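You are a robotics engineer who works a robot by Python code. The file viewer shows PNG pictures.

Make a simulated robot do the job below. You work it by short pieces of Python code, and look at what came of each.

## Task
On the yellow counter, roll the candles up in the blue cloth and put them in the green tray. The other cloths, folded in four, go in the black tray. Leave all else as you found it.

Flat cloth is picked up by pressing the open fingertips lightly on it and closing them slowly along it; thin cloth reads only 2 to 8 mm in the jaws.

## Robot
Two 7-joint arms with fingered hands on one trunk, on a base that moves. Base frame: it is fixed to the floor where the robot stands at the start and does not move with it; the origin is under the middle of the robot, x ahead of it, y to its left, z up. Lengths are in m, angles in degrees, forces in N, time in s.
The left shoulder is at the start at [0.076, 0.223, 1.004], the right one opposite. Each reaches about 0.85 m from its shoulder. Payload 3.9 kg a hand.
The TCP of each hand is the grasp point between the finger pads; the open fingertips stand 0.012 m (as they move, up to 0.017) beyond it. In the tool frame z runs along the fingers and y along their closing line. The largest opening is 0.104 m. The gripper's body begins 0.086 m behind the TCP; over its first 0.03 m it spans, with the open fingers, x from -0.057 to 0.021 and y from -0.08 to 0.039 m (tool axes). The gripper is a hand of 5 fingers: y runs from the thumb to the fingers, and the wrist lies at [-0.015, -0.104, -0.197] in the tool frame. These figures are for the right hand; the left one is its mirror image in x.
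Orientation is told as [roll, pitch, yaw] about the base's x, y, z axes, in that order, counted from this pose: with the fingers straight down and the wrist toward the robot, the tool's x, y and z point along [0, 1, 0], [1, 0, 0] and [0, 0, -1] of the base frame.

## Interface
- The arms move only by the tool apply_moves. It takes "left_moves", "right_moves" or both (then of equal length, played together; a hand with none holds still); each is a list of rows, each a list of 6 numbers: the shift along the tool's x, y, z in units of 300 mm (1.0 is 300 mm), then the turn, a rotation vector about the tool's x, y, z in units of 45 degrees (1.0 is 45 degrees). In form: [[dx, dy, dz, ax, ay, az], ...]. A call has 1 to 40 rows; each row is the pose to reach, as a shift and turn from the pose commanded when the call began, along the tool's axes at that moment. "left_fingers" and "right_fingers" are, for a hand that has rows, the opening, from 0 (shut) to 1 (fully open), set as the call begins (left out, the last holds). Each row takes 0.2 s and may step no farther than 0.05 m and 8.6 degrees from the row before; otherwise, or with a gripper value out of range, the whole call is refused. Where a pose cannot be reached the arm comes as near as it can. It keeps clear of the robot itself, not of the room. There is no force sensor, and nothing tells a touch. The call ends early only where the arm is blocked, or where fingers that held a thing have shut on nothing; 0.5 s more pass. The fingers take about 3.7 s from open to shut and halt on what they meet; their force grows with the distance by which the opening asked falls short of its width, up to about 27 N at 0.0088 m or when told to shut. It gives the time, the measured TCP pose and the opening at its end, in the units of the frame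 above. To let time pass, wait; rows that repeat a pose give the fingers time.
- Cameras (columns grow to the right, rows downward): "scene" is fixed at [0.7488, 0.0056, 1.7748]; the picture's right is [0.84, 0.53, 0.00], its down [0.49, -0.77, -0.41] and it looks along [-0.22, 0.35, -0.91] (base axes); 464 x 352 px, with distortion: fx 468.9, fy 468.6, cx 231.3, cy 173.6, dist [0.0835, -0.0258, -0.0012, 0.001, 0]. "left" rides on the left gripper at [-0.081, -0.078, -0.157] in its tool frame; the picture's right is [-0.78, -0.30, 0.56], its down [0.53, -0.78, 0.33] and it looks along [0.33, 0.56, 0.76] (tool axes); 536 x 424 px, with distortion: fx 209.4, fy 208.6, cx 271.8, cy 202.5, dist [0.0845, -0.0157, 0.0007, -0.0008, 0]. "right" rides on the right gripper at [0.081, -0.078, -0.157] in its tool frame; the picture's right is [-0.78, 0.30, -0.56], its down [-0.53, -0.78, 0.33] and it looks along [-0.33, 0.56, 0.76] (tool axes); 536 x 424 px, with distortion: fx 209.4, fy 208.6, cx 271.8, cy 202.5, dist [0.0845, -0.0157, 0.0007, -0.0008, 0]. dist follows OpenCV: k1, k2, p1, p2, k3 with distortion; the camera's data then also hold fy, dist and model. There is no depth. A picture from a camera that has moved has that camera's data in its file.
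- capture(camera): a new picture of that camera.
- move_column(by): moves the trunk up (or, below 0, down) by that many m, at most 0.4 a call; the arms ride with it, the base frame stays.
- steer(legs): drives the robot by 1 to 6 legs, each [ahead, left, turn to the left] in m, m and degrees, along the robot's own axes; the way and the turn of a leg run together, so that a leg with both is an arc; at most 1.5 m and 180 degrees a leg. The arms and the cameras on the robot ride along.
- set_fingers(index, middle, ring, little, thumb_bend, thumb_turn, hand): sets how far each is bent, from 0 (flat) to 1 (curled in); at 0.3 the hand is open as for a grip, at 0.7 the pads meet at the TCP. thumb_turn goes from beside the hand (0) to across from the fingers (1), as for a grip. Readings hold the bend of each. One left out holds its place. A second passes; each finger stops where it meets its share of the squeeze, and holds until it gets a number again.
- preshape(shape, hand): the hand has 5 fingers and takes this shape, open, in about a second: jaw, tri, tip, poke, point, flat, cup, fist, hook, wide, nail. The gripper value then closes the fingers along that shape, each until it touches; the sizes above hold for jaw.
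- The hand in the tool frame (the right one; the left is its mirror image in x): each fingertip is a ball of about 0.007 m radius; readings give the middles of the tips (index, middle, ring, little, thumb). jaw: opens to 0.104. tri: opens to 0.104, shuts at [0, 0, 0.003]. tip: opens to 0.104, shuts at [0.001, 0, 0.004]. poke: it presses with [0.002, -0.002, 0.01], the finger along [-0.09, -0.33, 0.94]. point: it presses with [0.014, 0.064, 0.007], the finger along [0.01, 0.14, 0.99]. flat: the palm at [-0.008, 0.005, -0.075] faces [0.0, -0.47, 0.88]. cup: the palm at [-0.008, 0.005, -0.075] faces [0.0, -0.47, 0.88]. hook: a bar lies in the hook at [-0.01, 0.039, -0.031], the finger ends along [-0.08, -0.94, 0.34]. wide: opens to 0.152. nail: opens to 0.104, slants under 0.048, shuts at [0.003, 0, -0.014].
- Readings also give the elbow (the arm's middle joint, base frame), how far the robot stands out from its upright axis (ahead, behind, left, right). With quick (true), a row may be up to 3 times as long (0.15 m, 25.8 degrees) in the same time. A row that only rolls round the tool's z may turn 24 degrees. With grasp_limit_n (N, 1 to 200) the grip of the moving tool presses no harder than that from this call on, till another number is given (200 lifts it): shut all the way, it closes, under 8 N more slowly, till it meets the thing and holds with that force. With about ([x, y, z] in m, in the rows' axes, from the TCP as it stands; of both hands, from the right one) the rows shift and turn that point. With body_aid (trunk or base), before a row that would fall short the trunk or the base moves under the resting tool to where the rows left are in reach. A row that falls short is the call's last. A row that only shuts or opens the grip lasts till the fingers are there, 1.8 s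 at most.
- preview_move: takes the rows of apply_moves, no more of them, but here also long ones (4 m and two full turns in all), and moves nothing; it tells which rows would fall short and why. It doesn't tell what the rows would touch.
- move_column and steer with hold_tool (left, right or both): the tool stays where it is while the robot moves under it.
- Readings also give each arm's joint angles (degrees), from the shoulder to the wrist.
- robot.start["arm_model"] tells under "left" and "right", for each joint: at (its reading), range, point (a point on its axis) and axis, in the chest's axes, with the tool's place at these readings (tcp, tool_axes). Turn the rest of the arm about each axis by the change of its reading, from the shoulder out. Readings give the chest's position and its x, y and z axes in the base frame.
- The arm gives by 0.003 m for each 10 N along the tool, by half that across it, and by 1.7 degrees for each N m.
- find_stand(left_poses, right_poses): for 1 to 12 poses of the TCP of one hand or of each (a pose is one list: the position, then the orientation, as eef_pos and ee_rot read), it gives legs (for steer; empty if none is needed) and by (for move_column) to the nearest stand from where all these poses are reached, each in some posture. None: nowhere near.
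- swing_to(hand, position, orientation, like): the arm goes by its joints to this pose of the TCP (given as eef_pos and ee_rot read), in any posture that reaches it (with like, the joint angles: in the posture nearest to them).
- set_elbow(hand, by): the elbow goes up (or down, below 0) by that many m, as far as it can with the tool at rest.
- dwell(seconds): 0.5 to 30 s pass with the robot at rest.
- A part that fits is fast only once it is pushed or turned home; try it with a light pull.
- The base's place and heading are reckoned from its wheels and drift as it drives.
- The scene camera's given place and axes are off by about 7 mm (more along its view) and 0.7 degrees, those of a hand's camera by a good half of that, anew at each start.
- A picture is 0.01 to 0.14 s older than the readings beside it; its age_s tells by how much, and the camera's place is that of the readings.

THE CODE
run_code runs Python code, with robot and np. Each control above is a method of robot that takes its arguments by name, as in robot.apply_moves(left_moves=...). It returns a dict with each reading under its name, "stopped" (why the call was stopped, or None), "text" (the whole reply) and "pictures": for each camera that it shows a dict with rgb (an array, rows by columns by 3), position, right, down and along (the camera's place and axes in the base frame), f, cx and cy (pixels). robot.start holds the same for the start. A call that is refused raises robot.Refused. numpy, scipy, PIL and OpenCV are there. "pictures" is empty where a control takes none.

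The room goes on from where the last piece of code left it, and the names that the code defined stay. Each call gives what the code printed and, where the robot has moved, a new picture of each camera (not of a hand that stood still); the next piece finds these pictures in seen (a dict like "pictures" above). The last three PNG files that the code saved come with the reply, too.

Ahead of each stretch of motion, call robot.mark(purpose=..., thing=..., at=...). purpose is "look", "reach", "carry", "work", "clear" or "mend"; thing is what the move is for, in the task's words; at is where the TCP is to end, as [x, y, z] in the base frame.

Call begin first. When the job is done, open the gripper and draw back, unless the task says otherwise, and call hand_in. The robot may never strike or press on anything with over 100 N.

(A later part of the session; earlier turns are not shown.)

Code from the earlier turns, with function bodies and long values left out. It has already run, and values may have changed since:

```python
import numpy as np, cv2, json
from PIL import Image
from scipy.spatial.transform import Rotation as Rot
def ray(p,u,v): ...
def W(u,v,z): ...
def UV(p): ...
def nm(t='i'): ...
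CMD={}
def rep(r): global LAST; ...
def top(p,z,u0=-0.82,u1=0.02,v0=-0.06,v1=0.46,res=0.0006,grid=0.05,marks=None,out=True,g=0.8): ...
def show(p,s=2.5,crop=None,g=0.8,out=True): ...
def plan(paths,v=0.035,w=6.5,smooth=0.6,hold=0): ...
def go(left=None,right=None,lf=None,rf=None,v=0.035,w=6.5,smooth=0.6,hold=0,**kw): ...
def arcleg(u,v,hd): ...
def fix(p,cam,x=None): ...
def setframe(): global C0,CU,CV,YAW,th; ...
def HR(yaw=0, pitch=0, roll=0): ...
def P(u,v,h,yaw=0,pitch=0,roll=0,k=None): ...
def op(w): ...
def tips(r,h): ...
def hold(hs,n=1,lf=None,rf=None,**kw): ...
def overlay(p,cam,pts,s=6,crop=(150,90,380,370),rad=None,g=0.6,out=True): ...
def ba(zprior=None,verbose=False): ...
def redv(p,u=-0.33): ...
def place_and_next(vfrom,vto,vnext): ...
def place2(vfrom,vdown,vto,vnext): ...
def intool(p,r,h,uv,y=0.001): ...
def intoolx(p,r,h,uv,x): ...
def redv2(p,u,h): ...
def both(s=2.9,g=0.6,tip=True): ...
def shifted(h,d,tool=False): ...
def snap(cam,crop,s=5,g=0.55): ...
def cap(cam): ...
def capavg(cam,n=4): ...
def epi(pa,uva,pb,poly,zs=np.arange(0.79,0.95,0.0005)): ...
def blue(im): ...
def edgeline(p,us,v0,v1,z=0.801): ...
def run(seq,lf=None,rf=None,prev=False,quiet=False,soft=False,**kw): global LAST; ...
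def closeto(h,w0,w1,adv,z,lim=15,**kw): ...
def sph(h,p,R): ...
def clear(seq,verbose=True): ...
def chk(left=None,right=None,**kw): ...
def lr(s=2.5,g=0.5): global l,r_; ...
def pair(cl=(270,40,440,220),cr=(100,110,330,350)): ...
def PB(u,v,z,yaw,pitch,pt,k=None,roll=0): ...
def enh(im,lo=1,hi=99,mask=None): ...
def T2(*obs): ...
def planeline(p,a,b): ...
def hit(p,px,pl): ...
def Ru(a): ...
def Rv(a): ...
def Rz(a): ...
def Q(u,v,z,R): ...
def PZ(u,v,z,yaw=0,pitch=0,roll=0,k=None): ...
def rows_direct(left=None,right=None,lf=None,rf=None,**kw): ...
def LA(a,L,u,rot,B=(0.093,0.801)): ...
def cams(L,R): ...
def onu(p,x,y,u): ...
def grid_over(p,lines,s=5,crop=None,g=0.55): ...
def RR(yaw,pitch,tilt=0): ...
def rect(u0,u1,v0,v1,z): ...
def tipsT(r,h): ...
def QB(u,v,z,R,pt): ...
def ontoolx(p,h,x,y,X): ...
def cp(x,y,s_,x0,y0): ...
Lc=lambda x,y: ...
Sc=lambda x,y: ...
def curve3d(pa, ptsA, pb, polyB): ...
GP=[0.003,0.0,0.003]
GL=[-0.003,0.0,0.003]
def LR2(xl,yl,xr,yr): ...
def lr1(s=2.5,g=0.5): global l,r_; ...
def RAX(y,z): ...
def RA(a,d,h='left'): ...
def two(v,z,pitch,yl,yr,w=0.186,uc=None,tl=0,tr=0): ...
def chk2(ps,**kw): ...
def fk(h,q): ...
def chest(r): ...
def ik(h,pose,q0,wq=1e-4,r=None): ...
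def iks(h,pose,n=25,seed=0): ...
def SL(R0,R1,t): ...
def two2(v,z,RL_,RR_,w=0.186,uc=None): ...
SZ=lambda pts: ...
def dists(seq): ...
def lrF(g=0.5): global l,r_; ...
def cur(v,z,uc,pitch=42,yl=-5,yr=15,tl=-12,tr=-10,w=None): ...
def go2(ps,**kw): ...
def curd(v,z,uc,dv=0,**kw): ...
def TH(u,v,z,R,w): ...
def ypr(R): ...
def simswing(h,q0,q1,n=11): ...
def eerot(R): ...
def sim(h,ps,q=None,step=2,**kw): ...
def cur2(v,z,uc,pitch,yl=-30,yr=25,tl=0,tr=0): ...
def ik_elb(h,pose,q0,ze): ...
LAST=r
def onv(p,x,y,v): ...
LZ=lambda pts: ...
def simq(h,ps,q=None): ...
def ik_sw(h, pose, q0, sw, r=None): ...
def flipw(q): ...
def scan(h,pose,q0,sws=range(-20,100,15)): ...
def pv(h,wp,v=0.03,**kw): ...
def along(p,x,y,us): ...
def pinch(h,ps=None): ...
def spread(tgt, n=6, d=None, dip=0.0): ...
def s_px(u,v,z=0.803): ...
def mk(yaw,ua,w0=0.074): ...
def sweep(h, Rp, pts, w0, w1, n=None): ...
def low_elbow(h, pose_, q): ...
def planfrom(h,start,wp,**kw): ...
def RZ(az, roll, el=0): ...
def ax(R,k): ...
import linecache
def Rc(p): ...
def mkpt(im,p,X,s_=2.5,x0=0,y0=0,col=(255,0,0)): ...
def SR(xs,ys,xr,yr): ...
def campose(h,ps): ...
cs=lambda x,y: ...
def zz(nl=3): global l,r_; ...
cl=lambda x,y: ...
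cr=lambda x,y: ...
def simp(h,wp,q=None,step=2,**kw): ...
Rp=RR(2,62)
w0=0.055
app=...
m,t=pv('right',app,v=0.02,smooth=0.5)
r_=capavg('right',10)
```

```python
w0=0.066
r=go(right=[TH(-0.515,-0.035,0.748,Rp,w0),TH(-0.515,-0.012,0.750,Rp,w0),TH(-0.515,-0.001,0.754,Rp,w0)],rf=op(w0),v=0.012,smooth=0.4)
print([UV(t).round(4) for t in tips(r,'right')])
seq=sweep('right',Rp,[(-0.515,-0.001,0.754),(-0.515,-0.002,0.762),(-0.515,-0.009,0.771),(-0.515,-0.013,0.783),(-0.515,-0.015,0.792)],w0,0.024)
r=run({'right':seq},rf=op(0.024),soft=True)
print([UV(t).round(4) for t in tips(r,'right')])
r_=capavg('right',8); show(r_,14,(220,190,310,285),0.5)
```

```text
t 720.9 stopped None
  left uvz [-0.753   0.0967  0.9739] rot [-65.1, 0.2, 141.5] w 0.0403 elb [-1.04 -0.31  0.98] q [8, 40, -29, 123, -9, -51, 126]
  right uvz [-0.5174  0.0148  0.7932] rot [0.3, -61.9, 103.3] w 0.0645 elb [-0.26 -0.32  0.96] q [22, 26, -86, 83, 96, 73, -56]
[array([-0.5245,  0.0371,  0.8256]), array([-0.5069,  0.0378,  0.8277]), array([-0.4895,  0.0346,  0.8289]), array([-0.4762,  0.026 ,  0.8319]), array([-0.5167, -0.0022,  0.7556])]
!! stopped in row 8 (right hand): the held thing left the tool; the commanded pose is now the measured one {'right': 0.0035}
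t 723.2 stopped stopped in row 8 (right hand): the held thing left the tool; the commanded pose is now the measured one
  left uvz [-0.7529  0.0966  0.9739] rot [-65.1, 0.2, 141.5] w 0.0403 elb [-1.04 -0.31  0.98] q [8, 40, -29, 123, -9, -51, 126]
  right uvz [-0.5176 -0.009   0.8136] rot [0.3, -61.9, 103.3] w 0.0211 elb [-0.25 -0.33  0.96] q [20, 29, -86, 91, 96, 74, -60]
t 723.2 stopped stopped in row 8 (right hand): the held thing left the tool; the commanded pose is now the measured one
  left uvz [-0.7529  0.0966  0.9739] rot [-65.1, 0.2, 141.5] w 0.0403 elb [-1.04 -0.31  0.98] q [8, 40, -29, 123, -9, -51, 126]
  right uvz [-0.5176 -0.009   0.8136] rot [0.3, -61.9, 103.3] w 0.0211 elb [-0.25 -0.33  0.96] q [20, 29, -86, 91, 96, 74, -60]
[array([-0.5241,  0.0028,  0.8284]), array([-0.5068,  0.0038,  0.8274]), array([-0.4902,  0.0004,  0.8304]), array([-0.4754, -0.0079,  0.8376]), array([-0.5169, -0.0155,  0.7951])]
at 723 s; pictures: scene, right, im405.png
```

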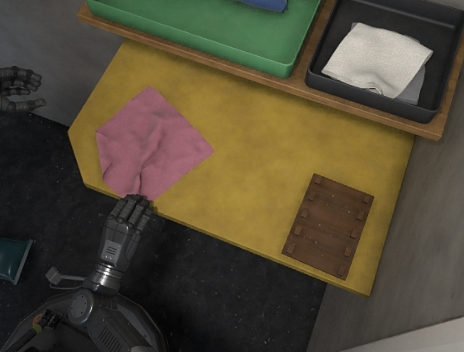

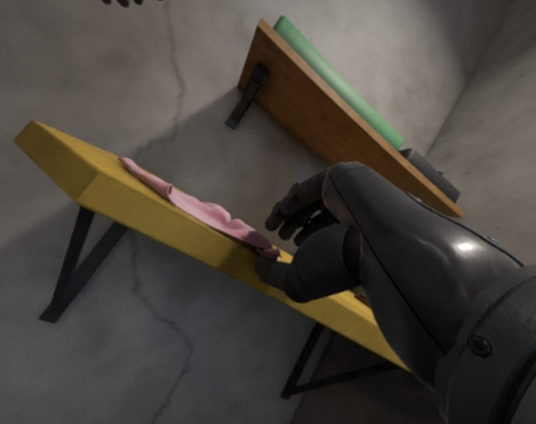

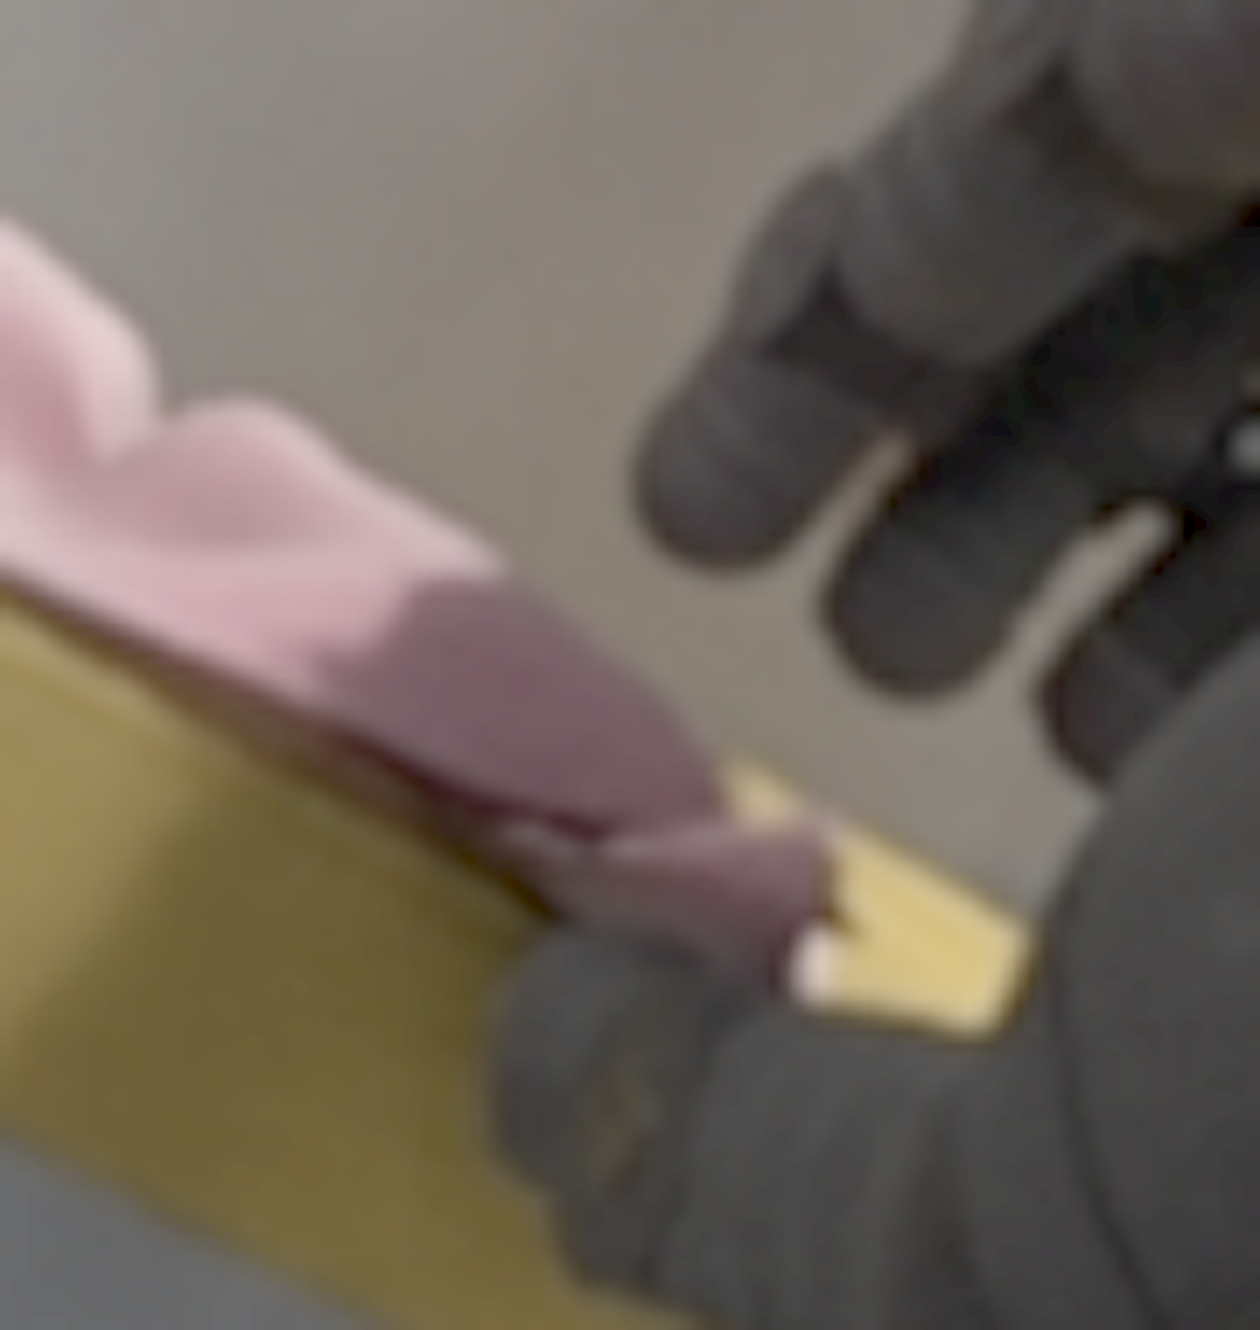

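```python
im=show(r_,14,(220,190,310,285),0.5,False)
T=[UV(t) for t in tips(LAST,'right')]
mkpt(im,r_,T,14,220,190,(0,255,255))
mkpt(im,r_,[(u,0,0.801) for u in np.arange(-0.56,-0.48,0.01)],14,220,190,(255,0,0))
mkpt(im,r_,[(-0.517,v,0.803) for v in (-0.01,-0.02,-0.03,-0.04)],14,220,190,(0,255,0))
Image.fromarray(im).save(nm())
for px in [(600,850),(825,845),(810,985),(510,830),(560,915)]:
    print(px,[onv(r_,*cp(*px,14,220,190),v).tolist() for v in (-0.003,-0.015,-0.03)])
s=capavg('scene',6); show(s,14,(105,180,165,230),0.6)
```

```text
(600, 850) [[-0.5204, -0.003, 0.8017], [-0.5252, -0.015, 0.8028], [-0.5314, -0.03, 0.8042]]
(825, 845) [[-0.5065, -0.003, 0.8094], [-0.5123, -0.015, 0.81], [-0.5196, -0.03, 0.8107]]
(810, 985) [[-0.5023, -0.003, 0.8009], [-0.5084, -0.015, 0.8021], [-0.5159, -0.03, 0.8035]]
(510, 830) [[-0.5265, -0.003, 0.8], [-0.531, -0.015, 0.8012], [-0.5366, -0.03, 0.8027]]
(560, 915) [[-0.5204, -0.003, 0.7969], [-0.5253, -0.015, 0.7983], [-0.5314, -0.03, 0.8]]
at 723 s; pictures: i406.png, im407.png
```

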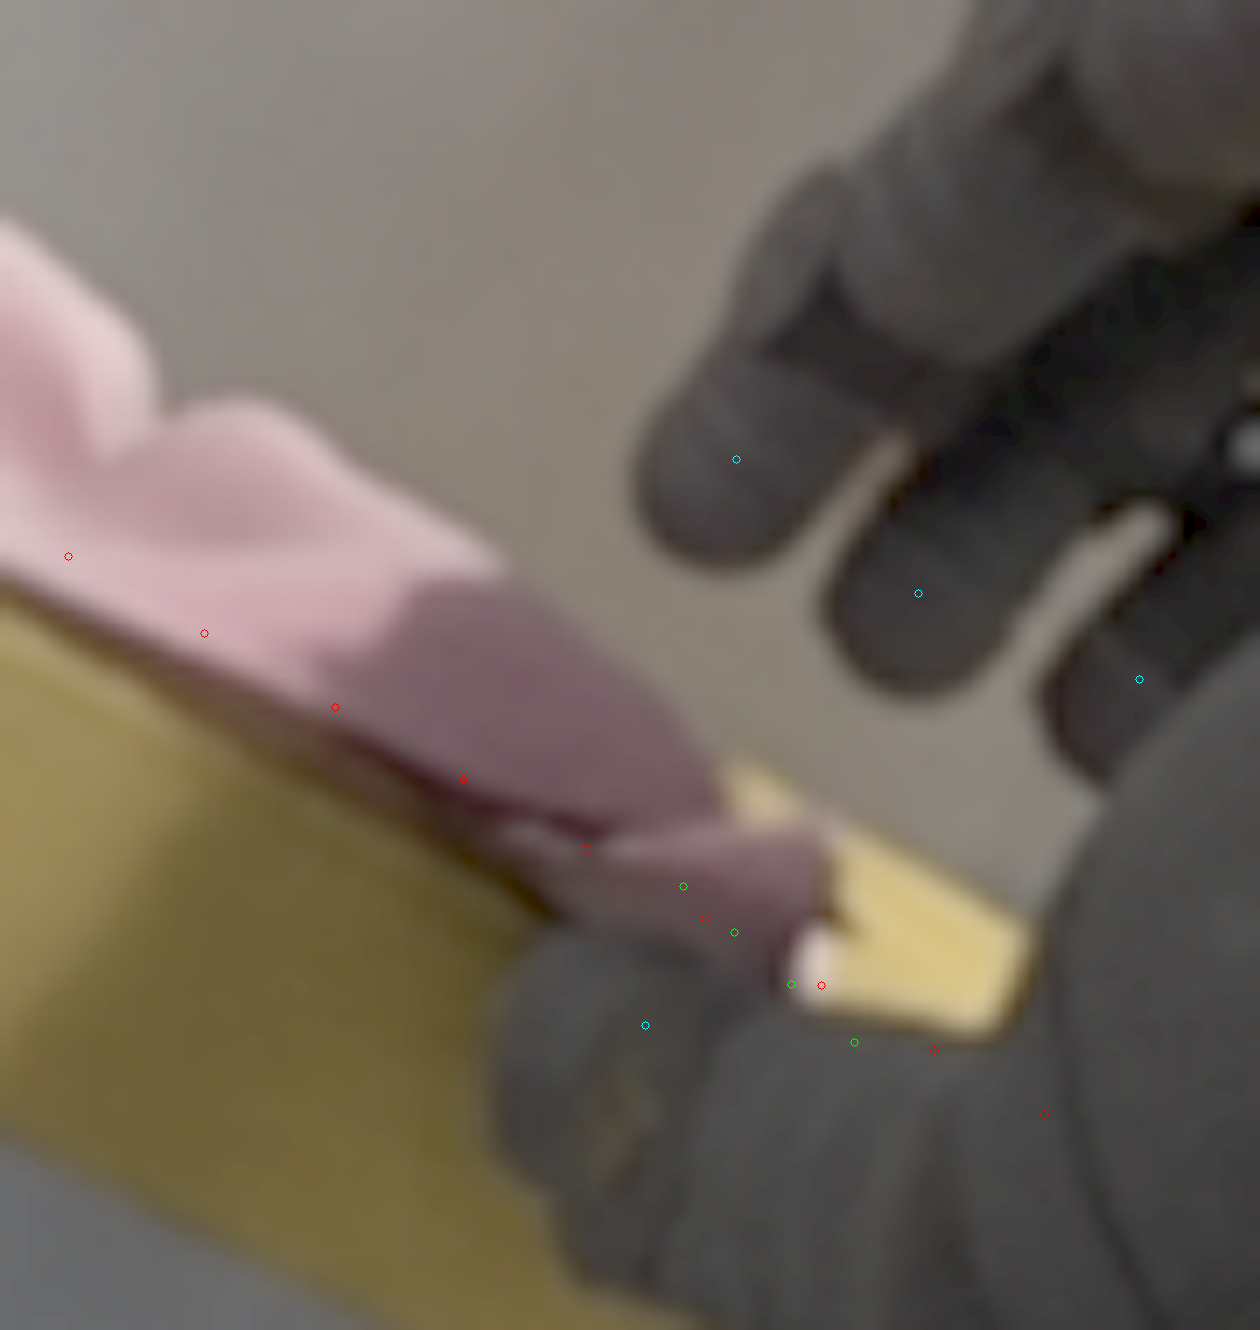

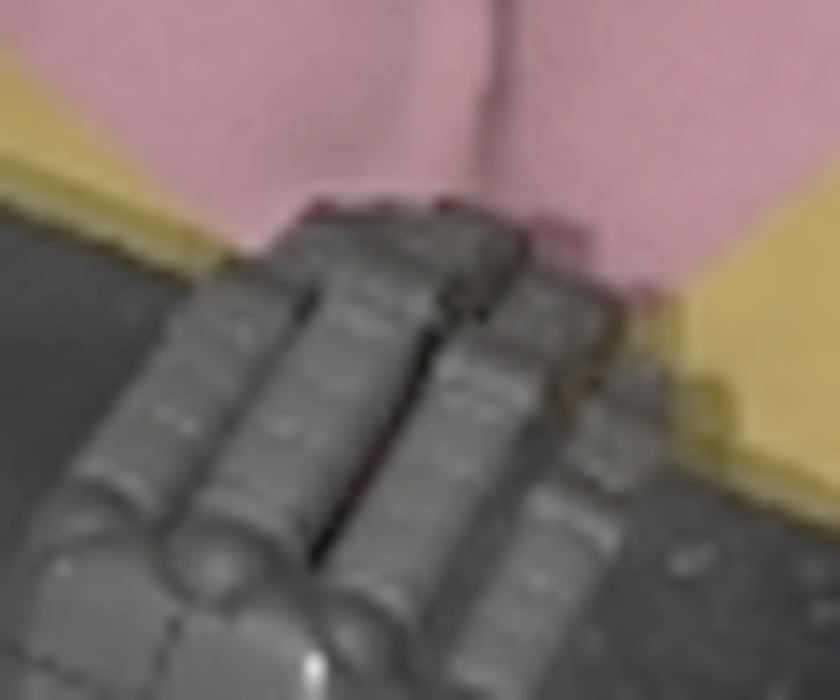

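```python
seq=sweep('right',Rp,[(-0.5145,-0.0145,0.793),(-0.5145,-0.0135,0.802)],0.022,0.0)
seq=seq+[seq[-1]]*2
r=run({'right':seq},rf=0,soft=True,grasp_limit_n=25)
print([UV(t).round(4) for t in tips(r,'right')])
r_=capavg('right',6); show(r_,12,(220,190,310,285),0.5)
robot.mark(purpose='work',thing='pink cloth (hang it by the corner)',at=list(map(float,W(-0.45,0.07,1.15))))
A_=[QB(-0.513,0.0,0.84,RR(5,64),GP),QB(-0.495,0.04,0.92,RR(15,70),GP)]
m,t=pv('right',A_,v=0.022);print(m,t)
r=go(right=A_,v=0.022,soft=True)
lr()
```

```text
t 725.0 stopped None
  left uvz [-0.7529  0.0965  0.9739] rot [-65.1, 0.2, 141.5] w 0.0403 elb [-1.04 -0.31  0.98] q [8, 40, -29, 123, -9, -51, 126]
  right uvz [-0.5146 -0.0121  0.8102] rot [0.2, -62.0, 103.3] w 0.0 elb [-0.25 -0.33  0.96] q [20, 30, -86, 90, 96, 74, -60]
[array([-0.5212, -0.006 ,  0.8125]), array([-0.5038, -0.0065,  0.811 ]), array([-0.4868, -0.0106,  0.8101]), array([-0.4718, -0.0198,  0.8177]), array([-0.5123, -0.012 ,  0.8016])]
7 every row is in reach
right 
t 727.1 stopped None
  left uvz [-0.7526  0.0968  0.9738] rot [-65.1, 0.2, 141.5] w 0.0403 elb [-1.04 -0.31  0.98] q [8, 40, -29, 123, -9, -51, 126]
  right uvz [-0.4911  0.0381  0.9211] rot [-0.6, -70.0, 117.1] w 0.0 elb [-0.18 -0.31  1.02] q [32, 43, -85, 103, 92, 62, -52]
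at 727 s; pictures: scene, right, im408.png, i409.png
```

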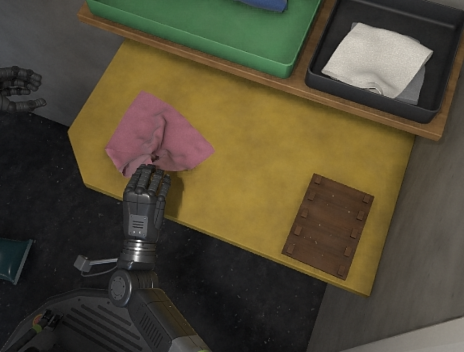

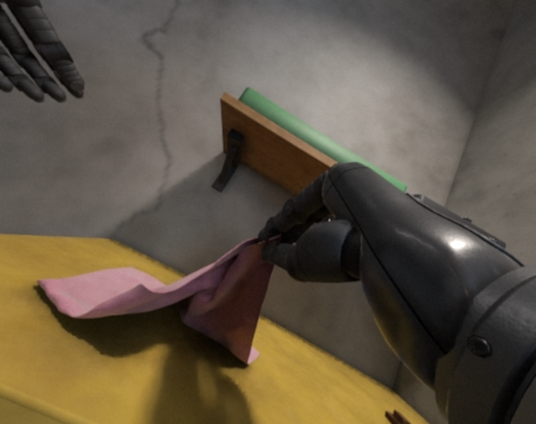

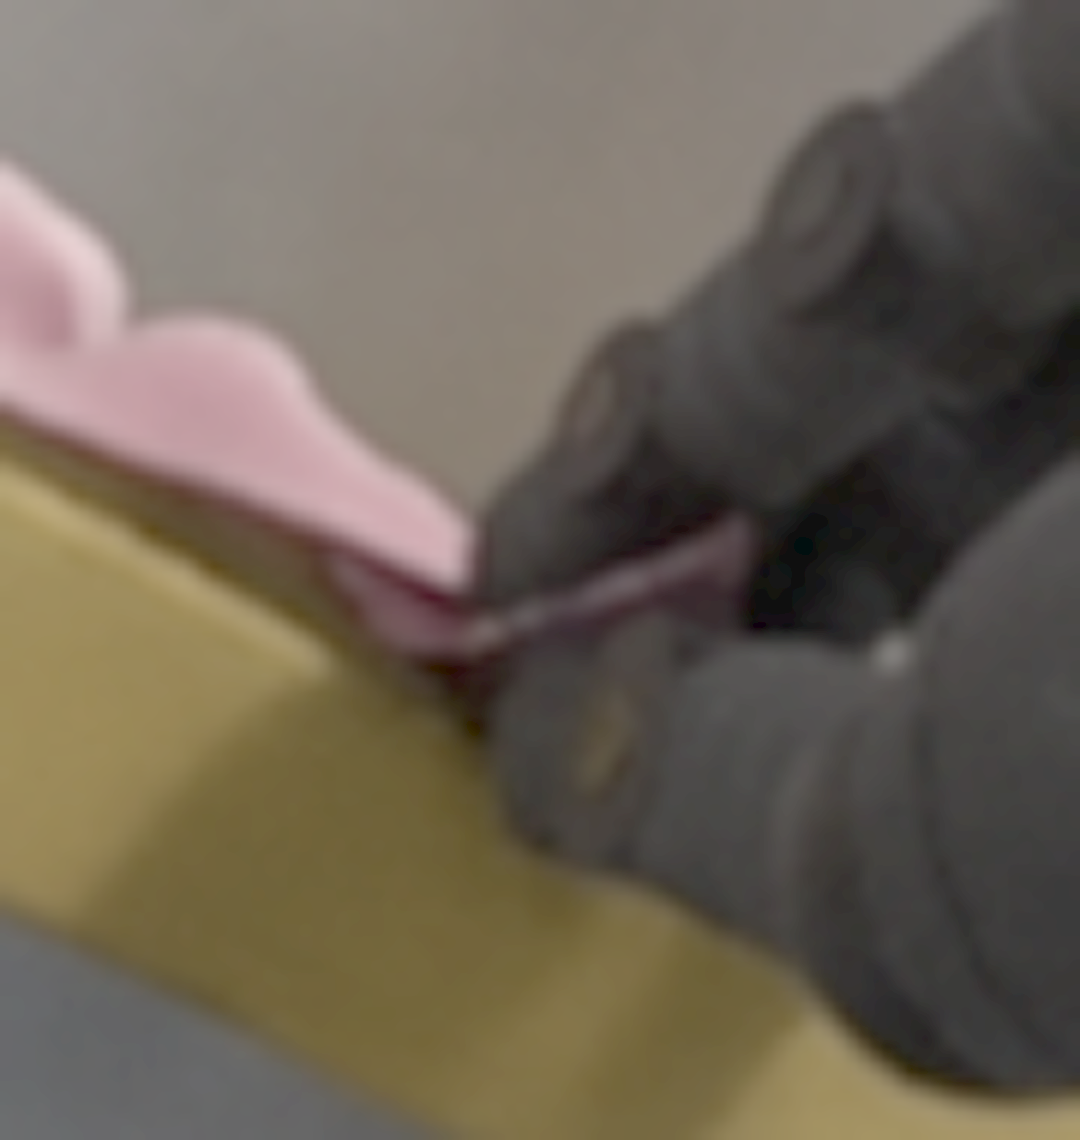

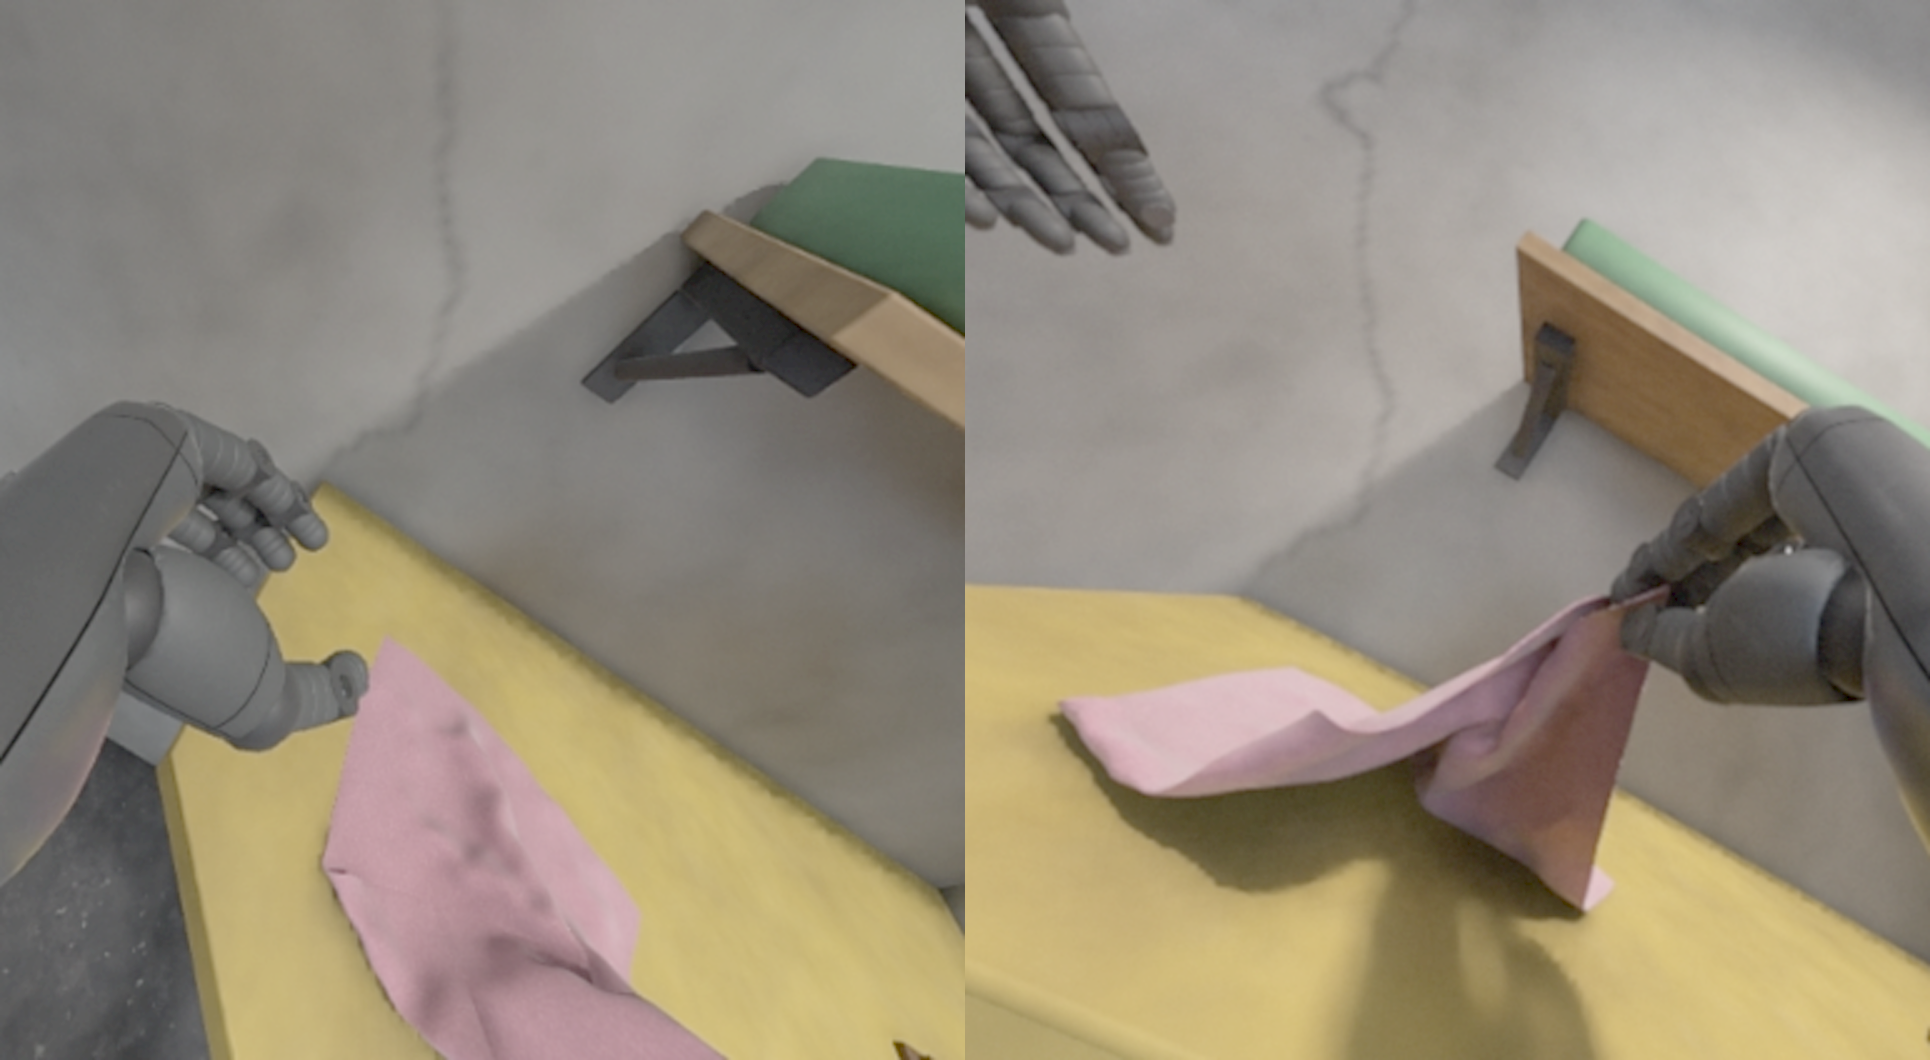

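```python
r=robot.set_elbow(hand='right',by=-0.09);rep(r)
fin=[QB(-0.475,0.065,1.03,RR(22,56),GP),QB(-0.45,0.07,1.15,RR(25,42),GP)]
simp('right',fin); print(pv('right',fin))
Lw=[QB(-0.66,0.07,0.955,RA(5,12),GL)]
simp('left',Lw); clear(plan({'left':Lw,'right':fin}))
```

```text
t 729.0 stopped None
  left uvz [-0.7532  0.0961  0.9739] rot [-65.1, 0.2, 141.5] w 0.0403 elb [-1.04 -0.31  0.98] q [8, 40, -29, 123, -9, -51, 126]
  right uvz [-0.4911  0.0376  0.9213] rot [-0.4, -70.2, 117.0] w 0.0 elb [-0.27 -0.43  0.94] q [-3, 25, -34, 102, 54, 27, -36]
   [-4, 24, -29, 107, 57, 18, -40] 0.0 [-0.28 -0.44  0.93]
   [14, 43, -44, 119, 125, 25, -88] 0.0001 [-0.18 -0.37  1.  ]
   [39, 56, -57, 126, 163, 33, -102] 0.0 [-0.13 -0.32  1.09]
   [122, 56, -135, 128, 164, 37, -61] 0.0001 [-0.12 -0.28  1.33]
   [135, 51, -146, 128, 164, 34, -51] 0.0 [-0.14 -0.28  1.38]
(10, 'every row is in reach\nright ')
   [8, 41, -30, 122, -7, -46, 126] 0.0 [-1.05 -0.31  0.99]
   [10, 45, -34, 117, -2, -31, 125] 0.0 [-1.06 -0.3   1.  ]
   [16, 47, -42, 111, 4, -15, 123] 0.0 [-1.07 -0.28  1.02]
   [23, 48, -51, 105, 7, -3, 124] 0.0 [-1.07 -0.26  1.03]
   [23, 48, -51, 105, 7, -3, 124] 0.0 [-1.07 -0.26  1.03]
clear {}
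at 729 s; pictures: scene
```

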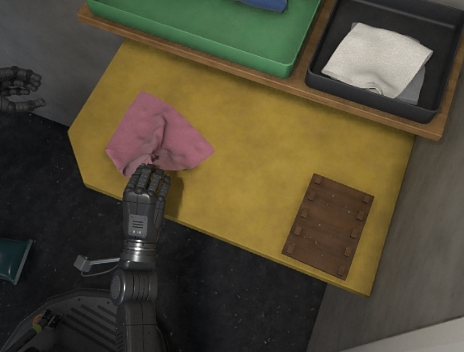

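```python
def fkpose(h,q):
    cpos,cR=chest(LAST);a,B,_=fk(h,q);return (cpos+cR@a,cR@B)
q0=np.array(LAST['right_joint angles'],float)
tgt=QB(-0.45,0.07,1.15,RR(25,42),GP)
q1,e,el=ik_sw('right',tgt,np.array([28,25,-7,125,48,-65,-1.]),22);print(q1.round(),e,el)
p0=fkpose('right',q0);dp=CMD['right'][0]-p0[0];dR=CMD['right'][1]@p0[1].T
wps=[]
for t in np.linspace(0,1,9)[1:]:
    p_=fkpose('right',q0+(q1-q0)*t);wps.append((p_[0]+dp*(1-t),Rot.from_rotvec(Rot.from_matrix(dR).as_rotvec()*(1-t)).as_matrix()@p_[1]))
    print(pinch('right',wps[-1]).round(3),np.round(ax(wps[-1][1],2),2))
simp('right',wps,step=1);print(pv('right',wps))
```

```text
[ 30.  21.  -7. 128.  39. -70.   3.] 2.353362296510146e-08 [-0.2682 -0.2676  0.9789]
[-0.508  0.062  0.955] [-0.33  0.87 -0.37]
[-0.515  0.077  0.989] [-0.39  0.83 -0.41]
[-0.517  0.087  1.021] [-0.43  0.78 -0.46]
[-0.514  0.091  1.051] [-0.44  0.74 -0.51]
[-0.505  0.092  1.078] [-0.42  0.7  -0.58]
[-0.491  0.089  1.104] [-0.39  0.67 -0.64]
[-0.472  0.082  1.128] [-0.34  0.64 -0.69]
[-0.45  0.07  1.15] [-0.28  0.61 -0.74]
   [-1, 25, -34, 104, 55, 22, -36] 0.0 [-0.27 -0.42  0.94]
   [3, 26, -32, 106, 58, 14, -36] 0.0 [-0.27 -0.41  0.94]
   [5, 24, -27, 109, 59, 1, -36] 0.0 [-0.27 -0.39  0.94]
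   [8, 20, -20, 112, 55, -14, -31] 0.0 [-0.29 -0.37  0.93]
   [12, 18, -16, 116, 49, -28, -23] 0.0 [-0.3  -0.35  0.93]
   [17, 18, -13, 120, 45, -41, -15] 0.0 [-0.29 -0.32  0.94]
   [23, 19, -10, 123, 42, -53, -6] 0.0 [-0.28 -0.3   0.96]
   [27, 21, -8, 126, 40, -63, 0] 0.0 [-0.27 -0.28  0.97]
   [30, 22, -7, 128, 39, -69, 4] 0.0 [-0.27 -0.27  0.98]
   [30, 22, -7, 128, 39, -69, 4] 0.0 [-0.27 -0.27  0.98]
(11, 'every row is in reach\nright ')
at 729 s; pictures: scene
```

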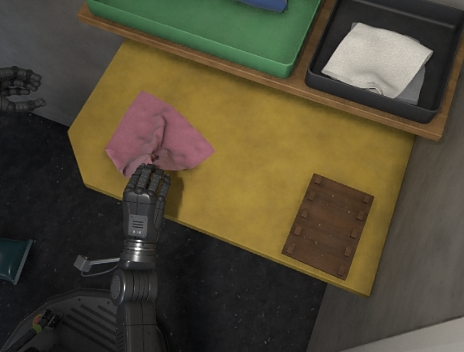

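```python
Lw=[QB(-0.665,0.07,0.96,RA(10,15),GL)]
clear(plan({'left':Lw,'right':wps},v=0.028))
r=go(left=Lw,right=wps,v=0.028,smooth=0.9,soft=True,lf=op(0.034))
import time; time.sleep(2.5)
lr(); s=capavg('scene',2); show(s,4,(40,60,280,260))
```

```text
clear {}
t 732.6 stopped None
  left uvz [-0.6689  0.0689  0.9587] rot [-75.0, 0.3, 111.6] w 0.0347 elb [-1.07 -0.27  1.02] q [18, 47, -44, 111, 8, -14, 120]
  right uvz [-0.4468  0.0692  1.1521] rot [0.1, -42.1, 126.2] w 0.0 elb [-0.29 -0.26  0.97] q [29, 17, -4, 129, 38, -73, 0]
at 734 s; pictures: scene, right, left, i410.png, im411.png
```

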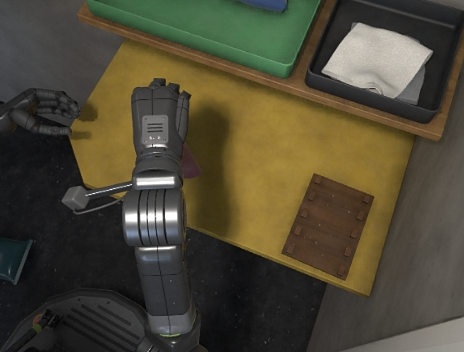

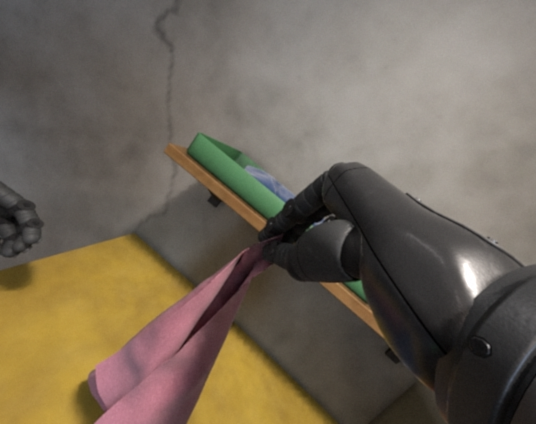

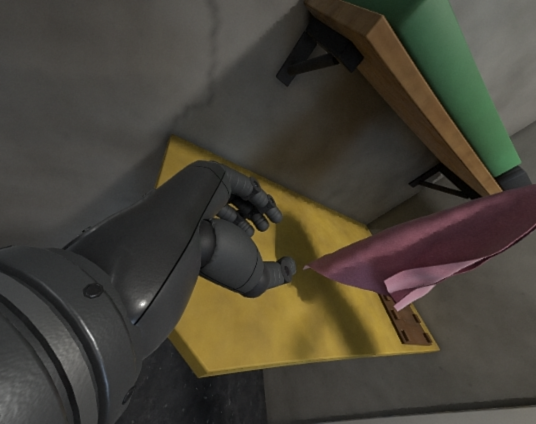

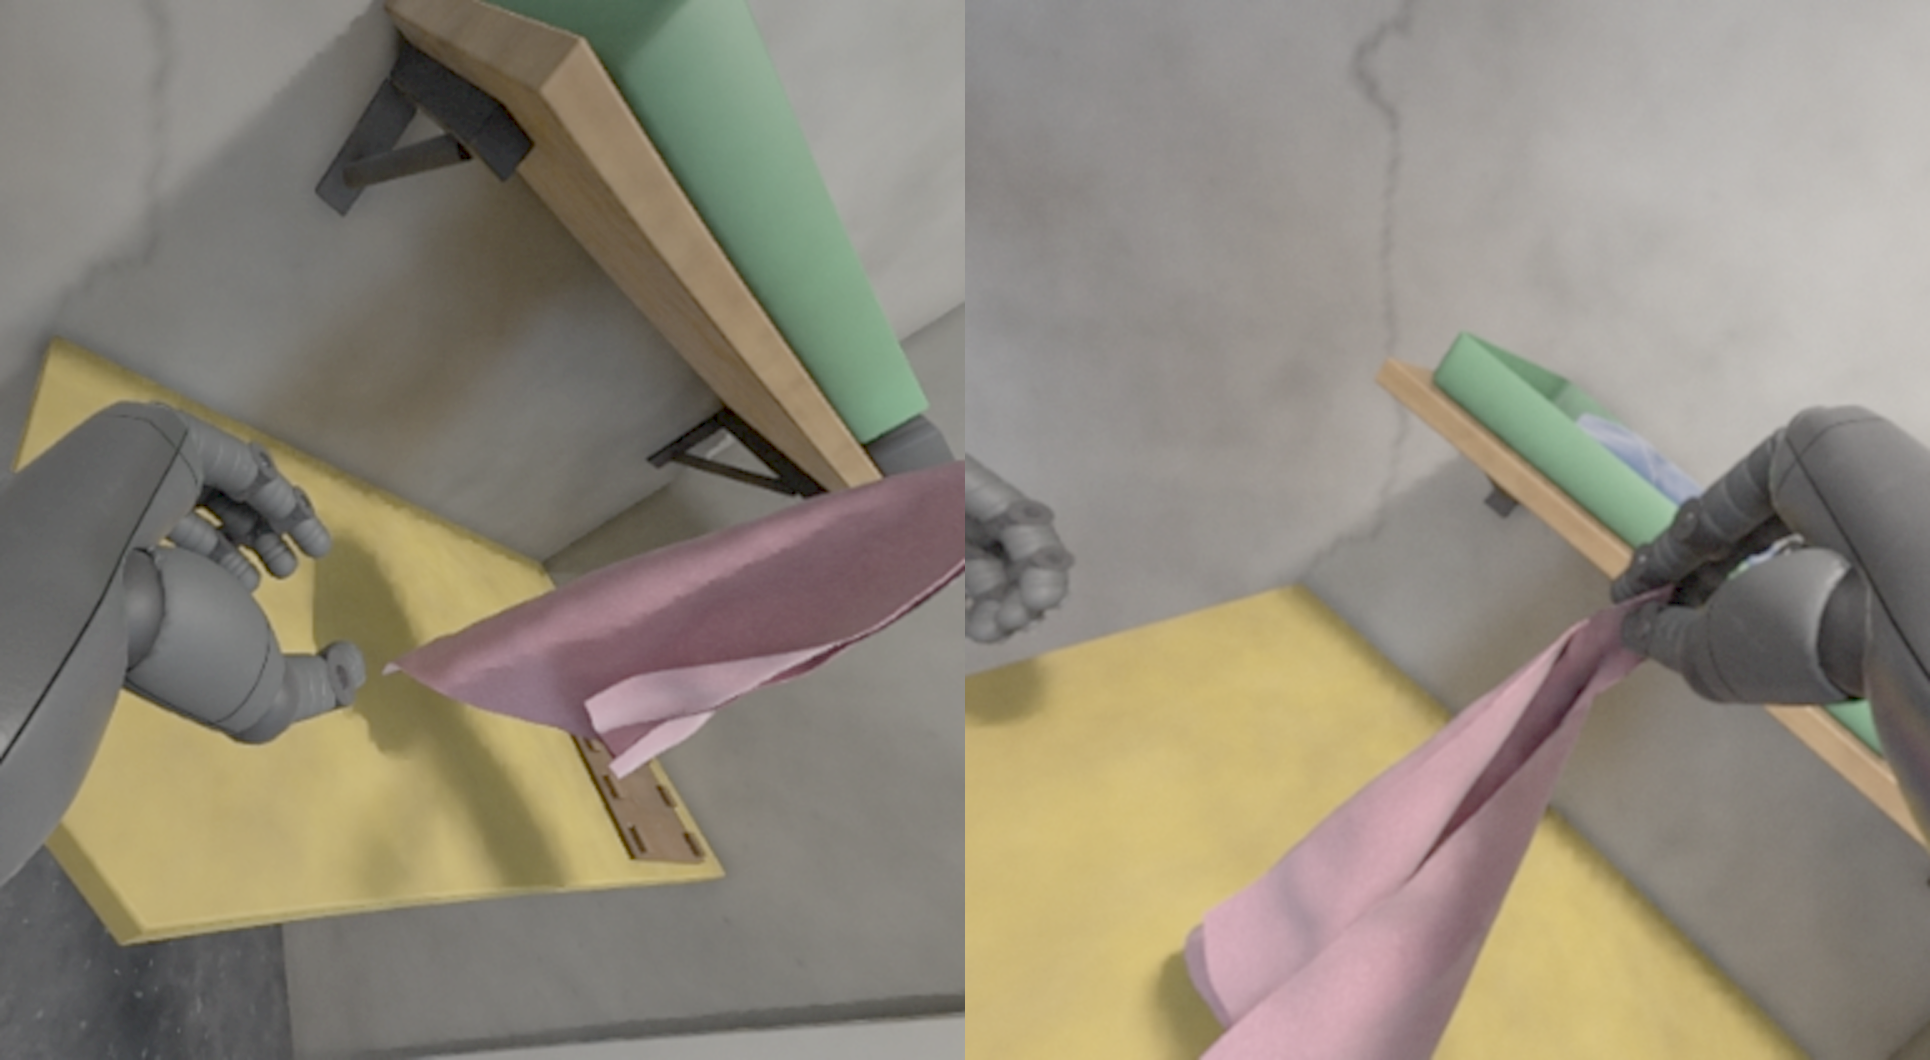

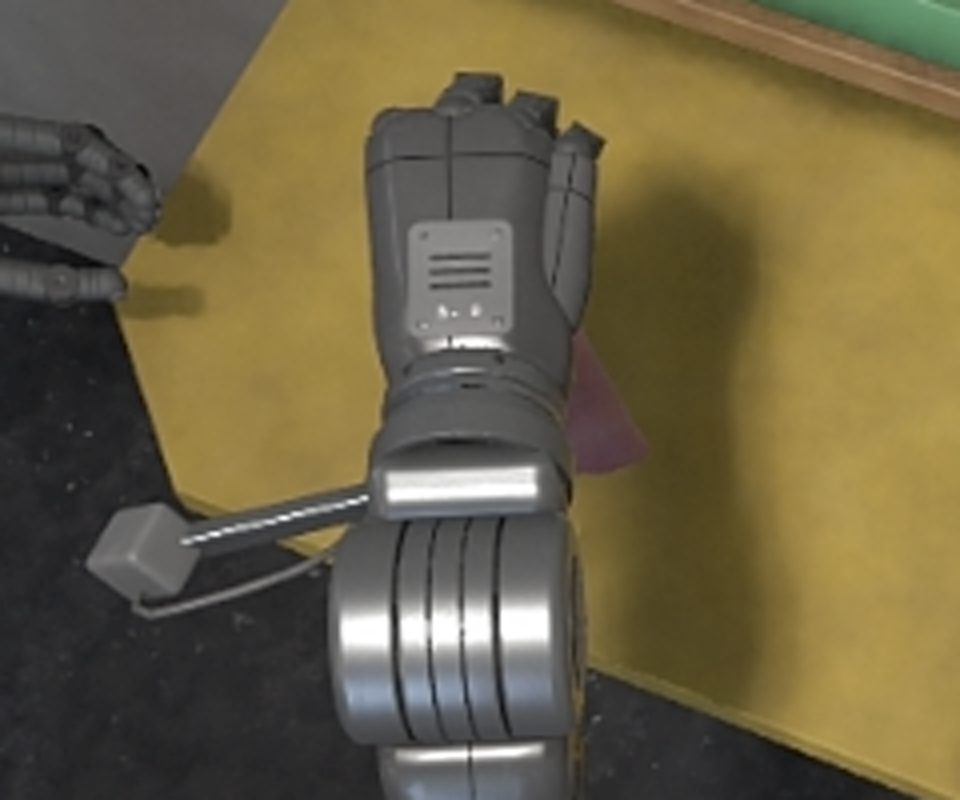

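```python
l=capavg('left',5); r_=capavg('right',5)
show(l,5.5,(295,165,536,330),0.5)
show(r_,5.5,(70,220,290,424),0.6)
l2=cap('left');print(np.abs(l2['rgb'].astype(int)-l['rgb']).max())
```

```text
6
at 734 s; pictures: im412.png, im413.png
```

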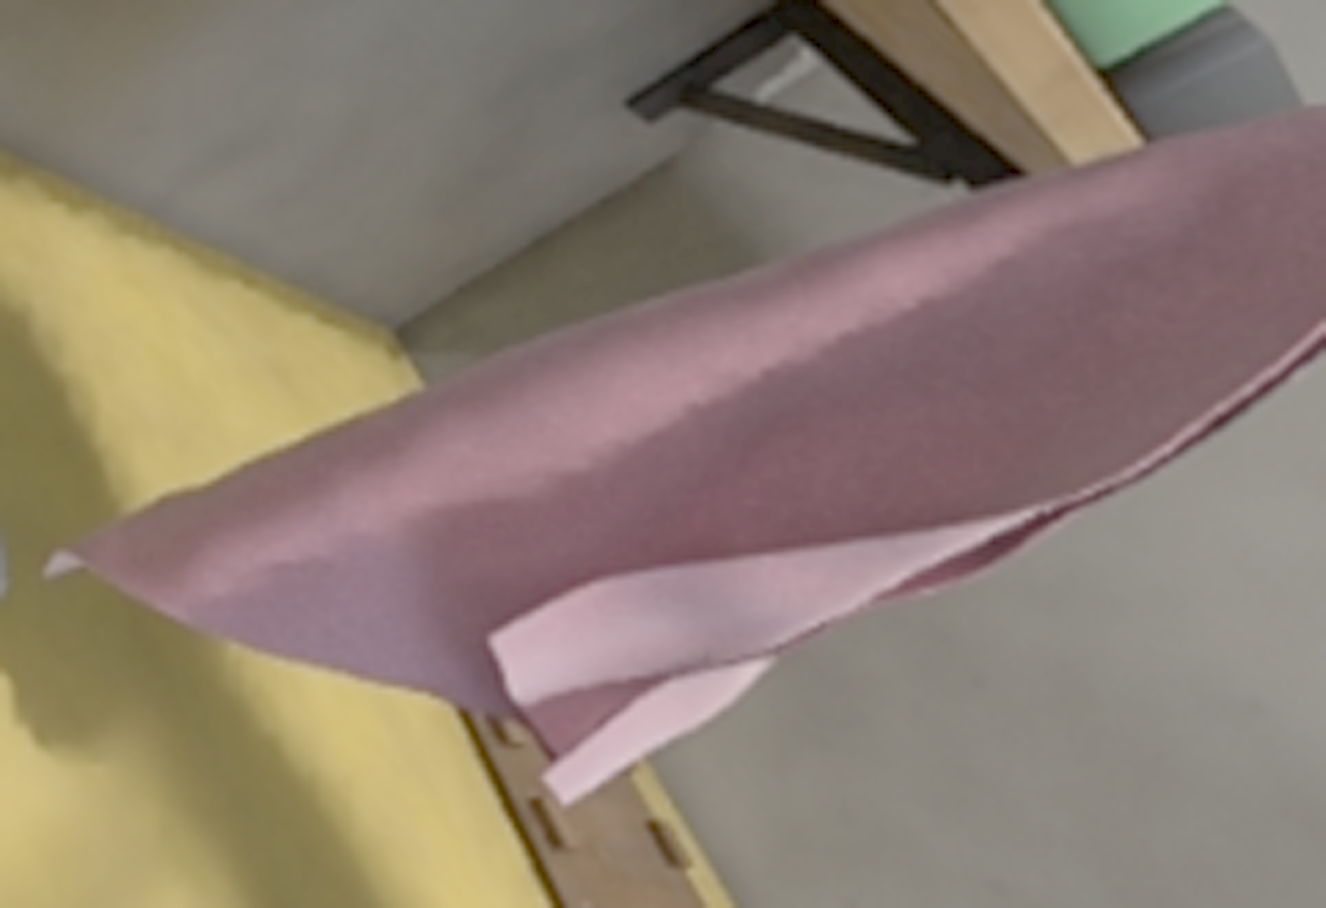

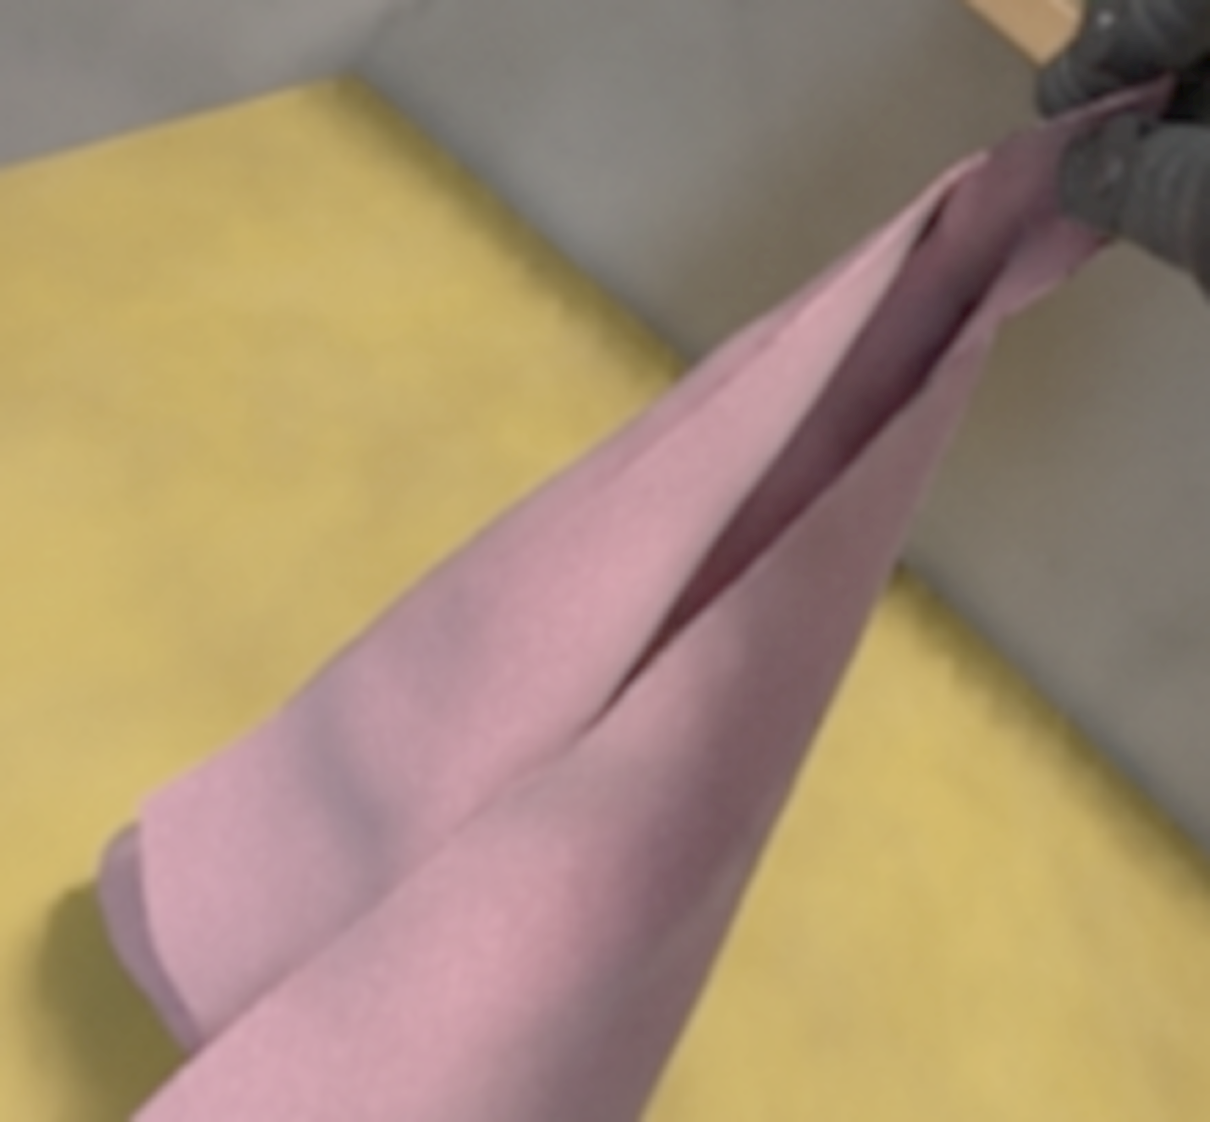

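```python
s=capavg('scene',6)
pin=pinch('right')
cl=lambda x,y:cp(x,y,5.5,295,165); cr=lambda x,y:cp(x,y,5.5,70,220)
imr=show(r_,2.5,None,0.6,False); ims=show(s,6,(120,100,230,210),0.5,False)
for px,col in [((490,638),(255,0,0)),((530,705),(0,255,0)),((545,780),(0,0,255)),((570,802),(255,255,0)),((47,572),(0,255,255)),((770,662),(255,0,255))]:
    o,d=ray(l,*cl(*px));a_=UV(o);b_=UV(o+d)-a_
    X=[a_+(u-a_[0])/b_[0]*b_ for u in np.arange(-0.52,-0.37,0.02)]
    print(px,[(x.round(3).tolist(),round(float(np.linalg.norm(x-pin)),3)) for x in X[::2]])
    mkpt(imr,r_,X,2.5,0,0,col); mkpt(ims,s,X,6,120,100,col)
Image.fromarray(imr).save(nm()); Image.fromarray(ims).save(nm())
```

```text
(490, 638) [([-0.52, 0.046, 0.971], 0.194), ([-0.48, 0.058, 0.955], 0.198), ([-0.44, 0.069, 0.939], 0.211), ([-0.4, 0.081, 0.923], 0.233)]
(530, 705) [([-0.52, 0.032, 0.972], 0.195), ([-0.48, 0.042, 0.956], 0.198), ([-0.44, 0.051, 0.94], 0.211), ([-0.4, 0.061, 0.924], 0.232)]
(545, 780) [([-0.52, 0.02, 0.967], 0.202), ([-0.48, 0.027, 0.95], 0.206), ([-0.44, 0.035, 0.934], 0.219), ([-0.4, 0.043, 0.917], 0.24)]
(570, 802) [([-0.52, 0.015, 0.969], 0.201), ([-0.48, 0.022, 0.953], 0.205), ([-0.44, 0.029, 0.937], 0.217), ([-0.4, 0.036, 0.921], 0.237)]
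(47, 572) [([-0.52, 0.111, 0.86], 0.301), ([-0.48, 0.132, 0.827], 0.33), ([-0.44, 0.154, 0.794], 0.366), ([-0.4, 0.175, 0.761], 0.406)]
(770, 662) [([-0.52, 0.025, 1.014], 0.16), ([-0.48, 0.033, 1.004], 0.153), ([-0.44, 0.042, 0.994], 0.158), ([-0.4, 0.051, 0.985], 0.174)]
at 734 s; pictures: i414.png, i415.png
```

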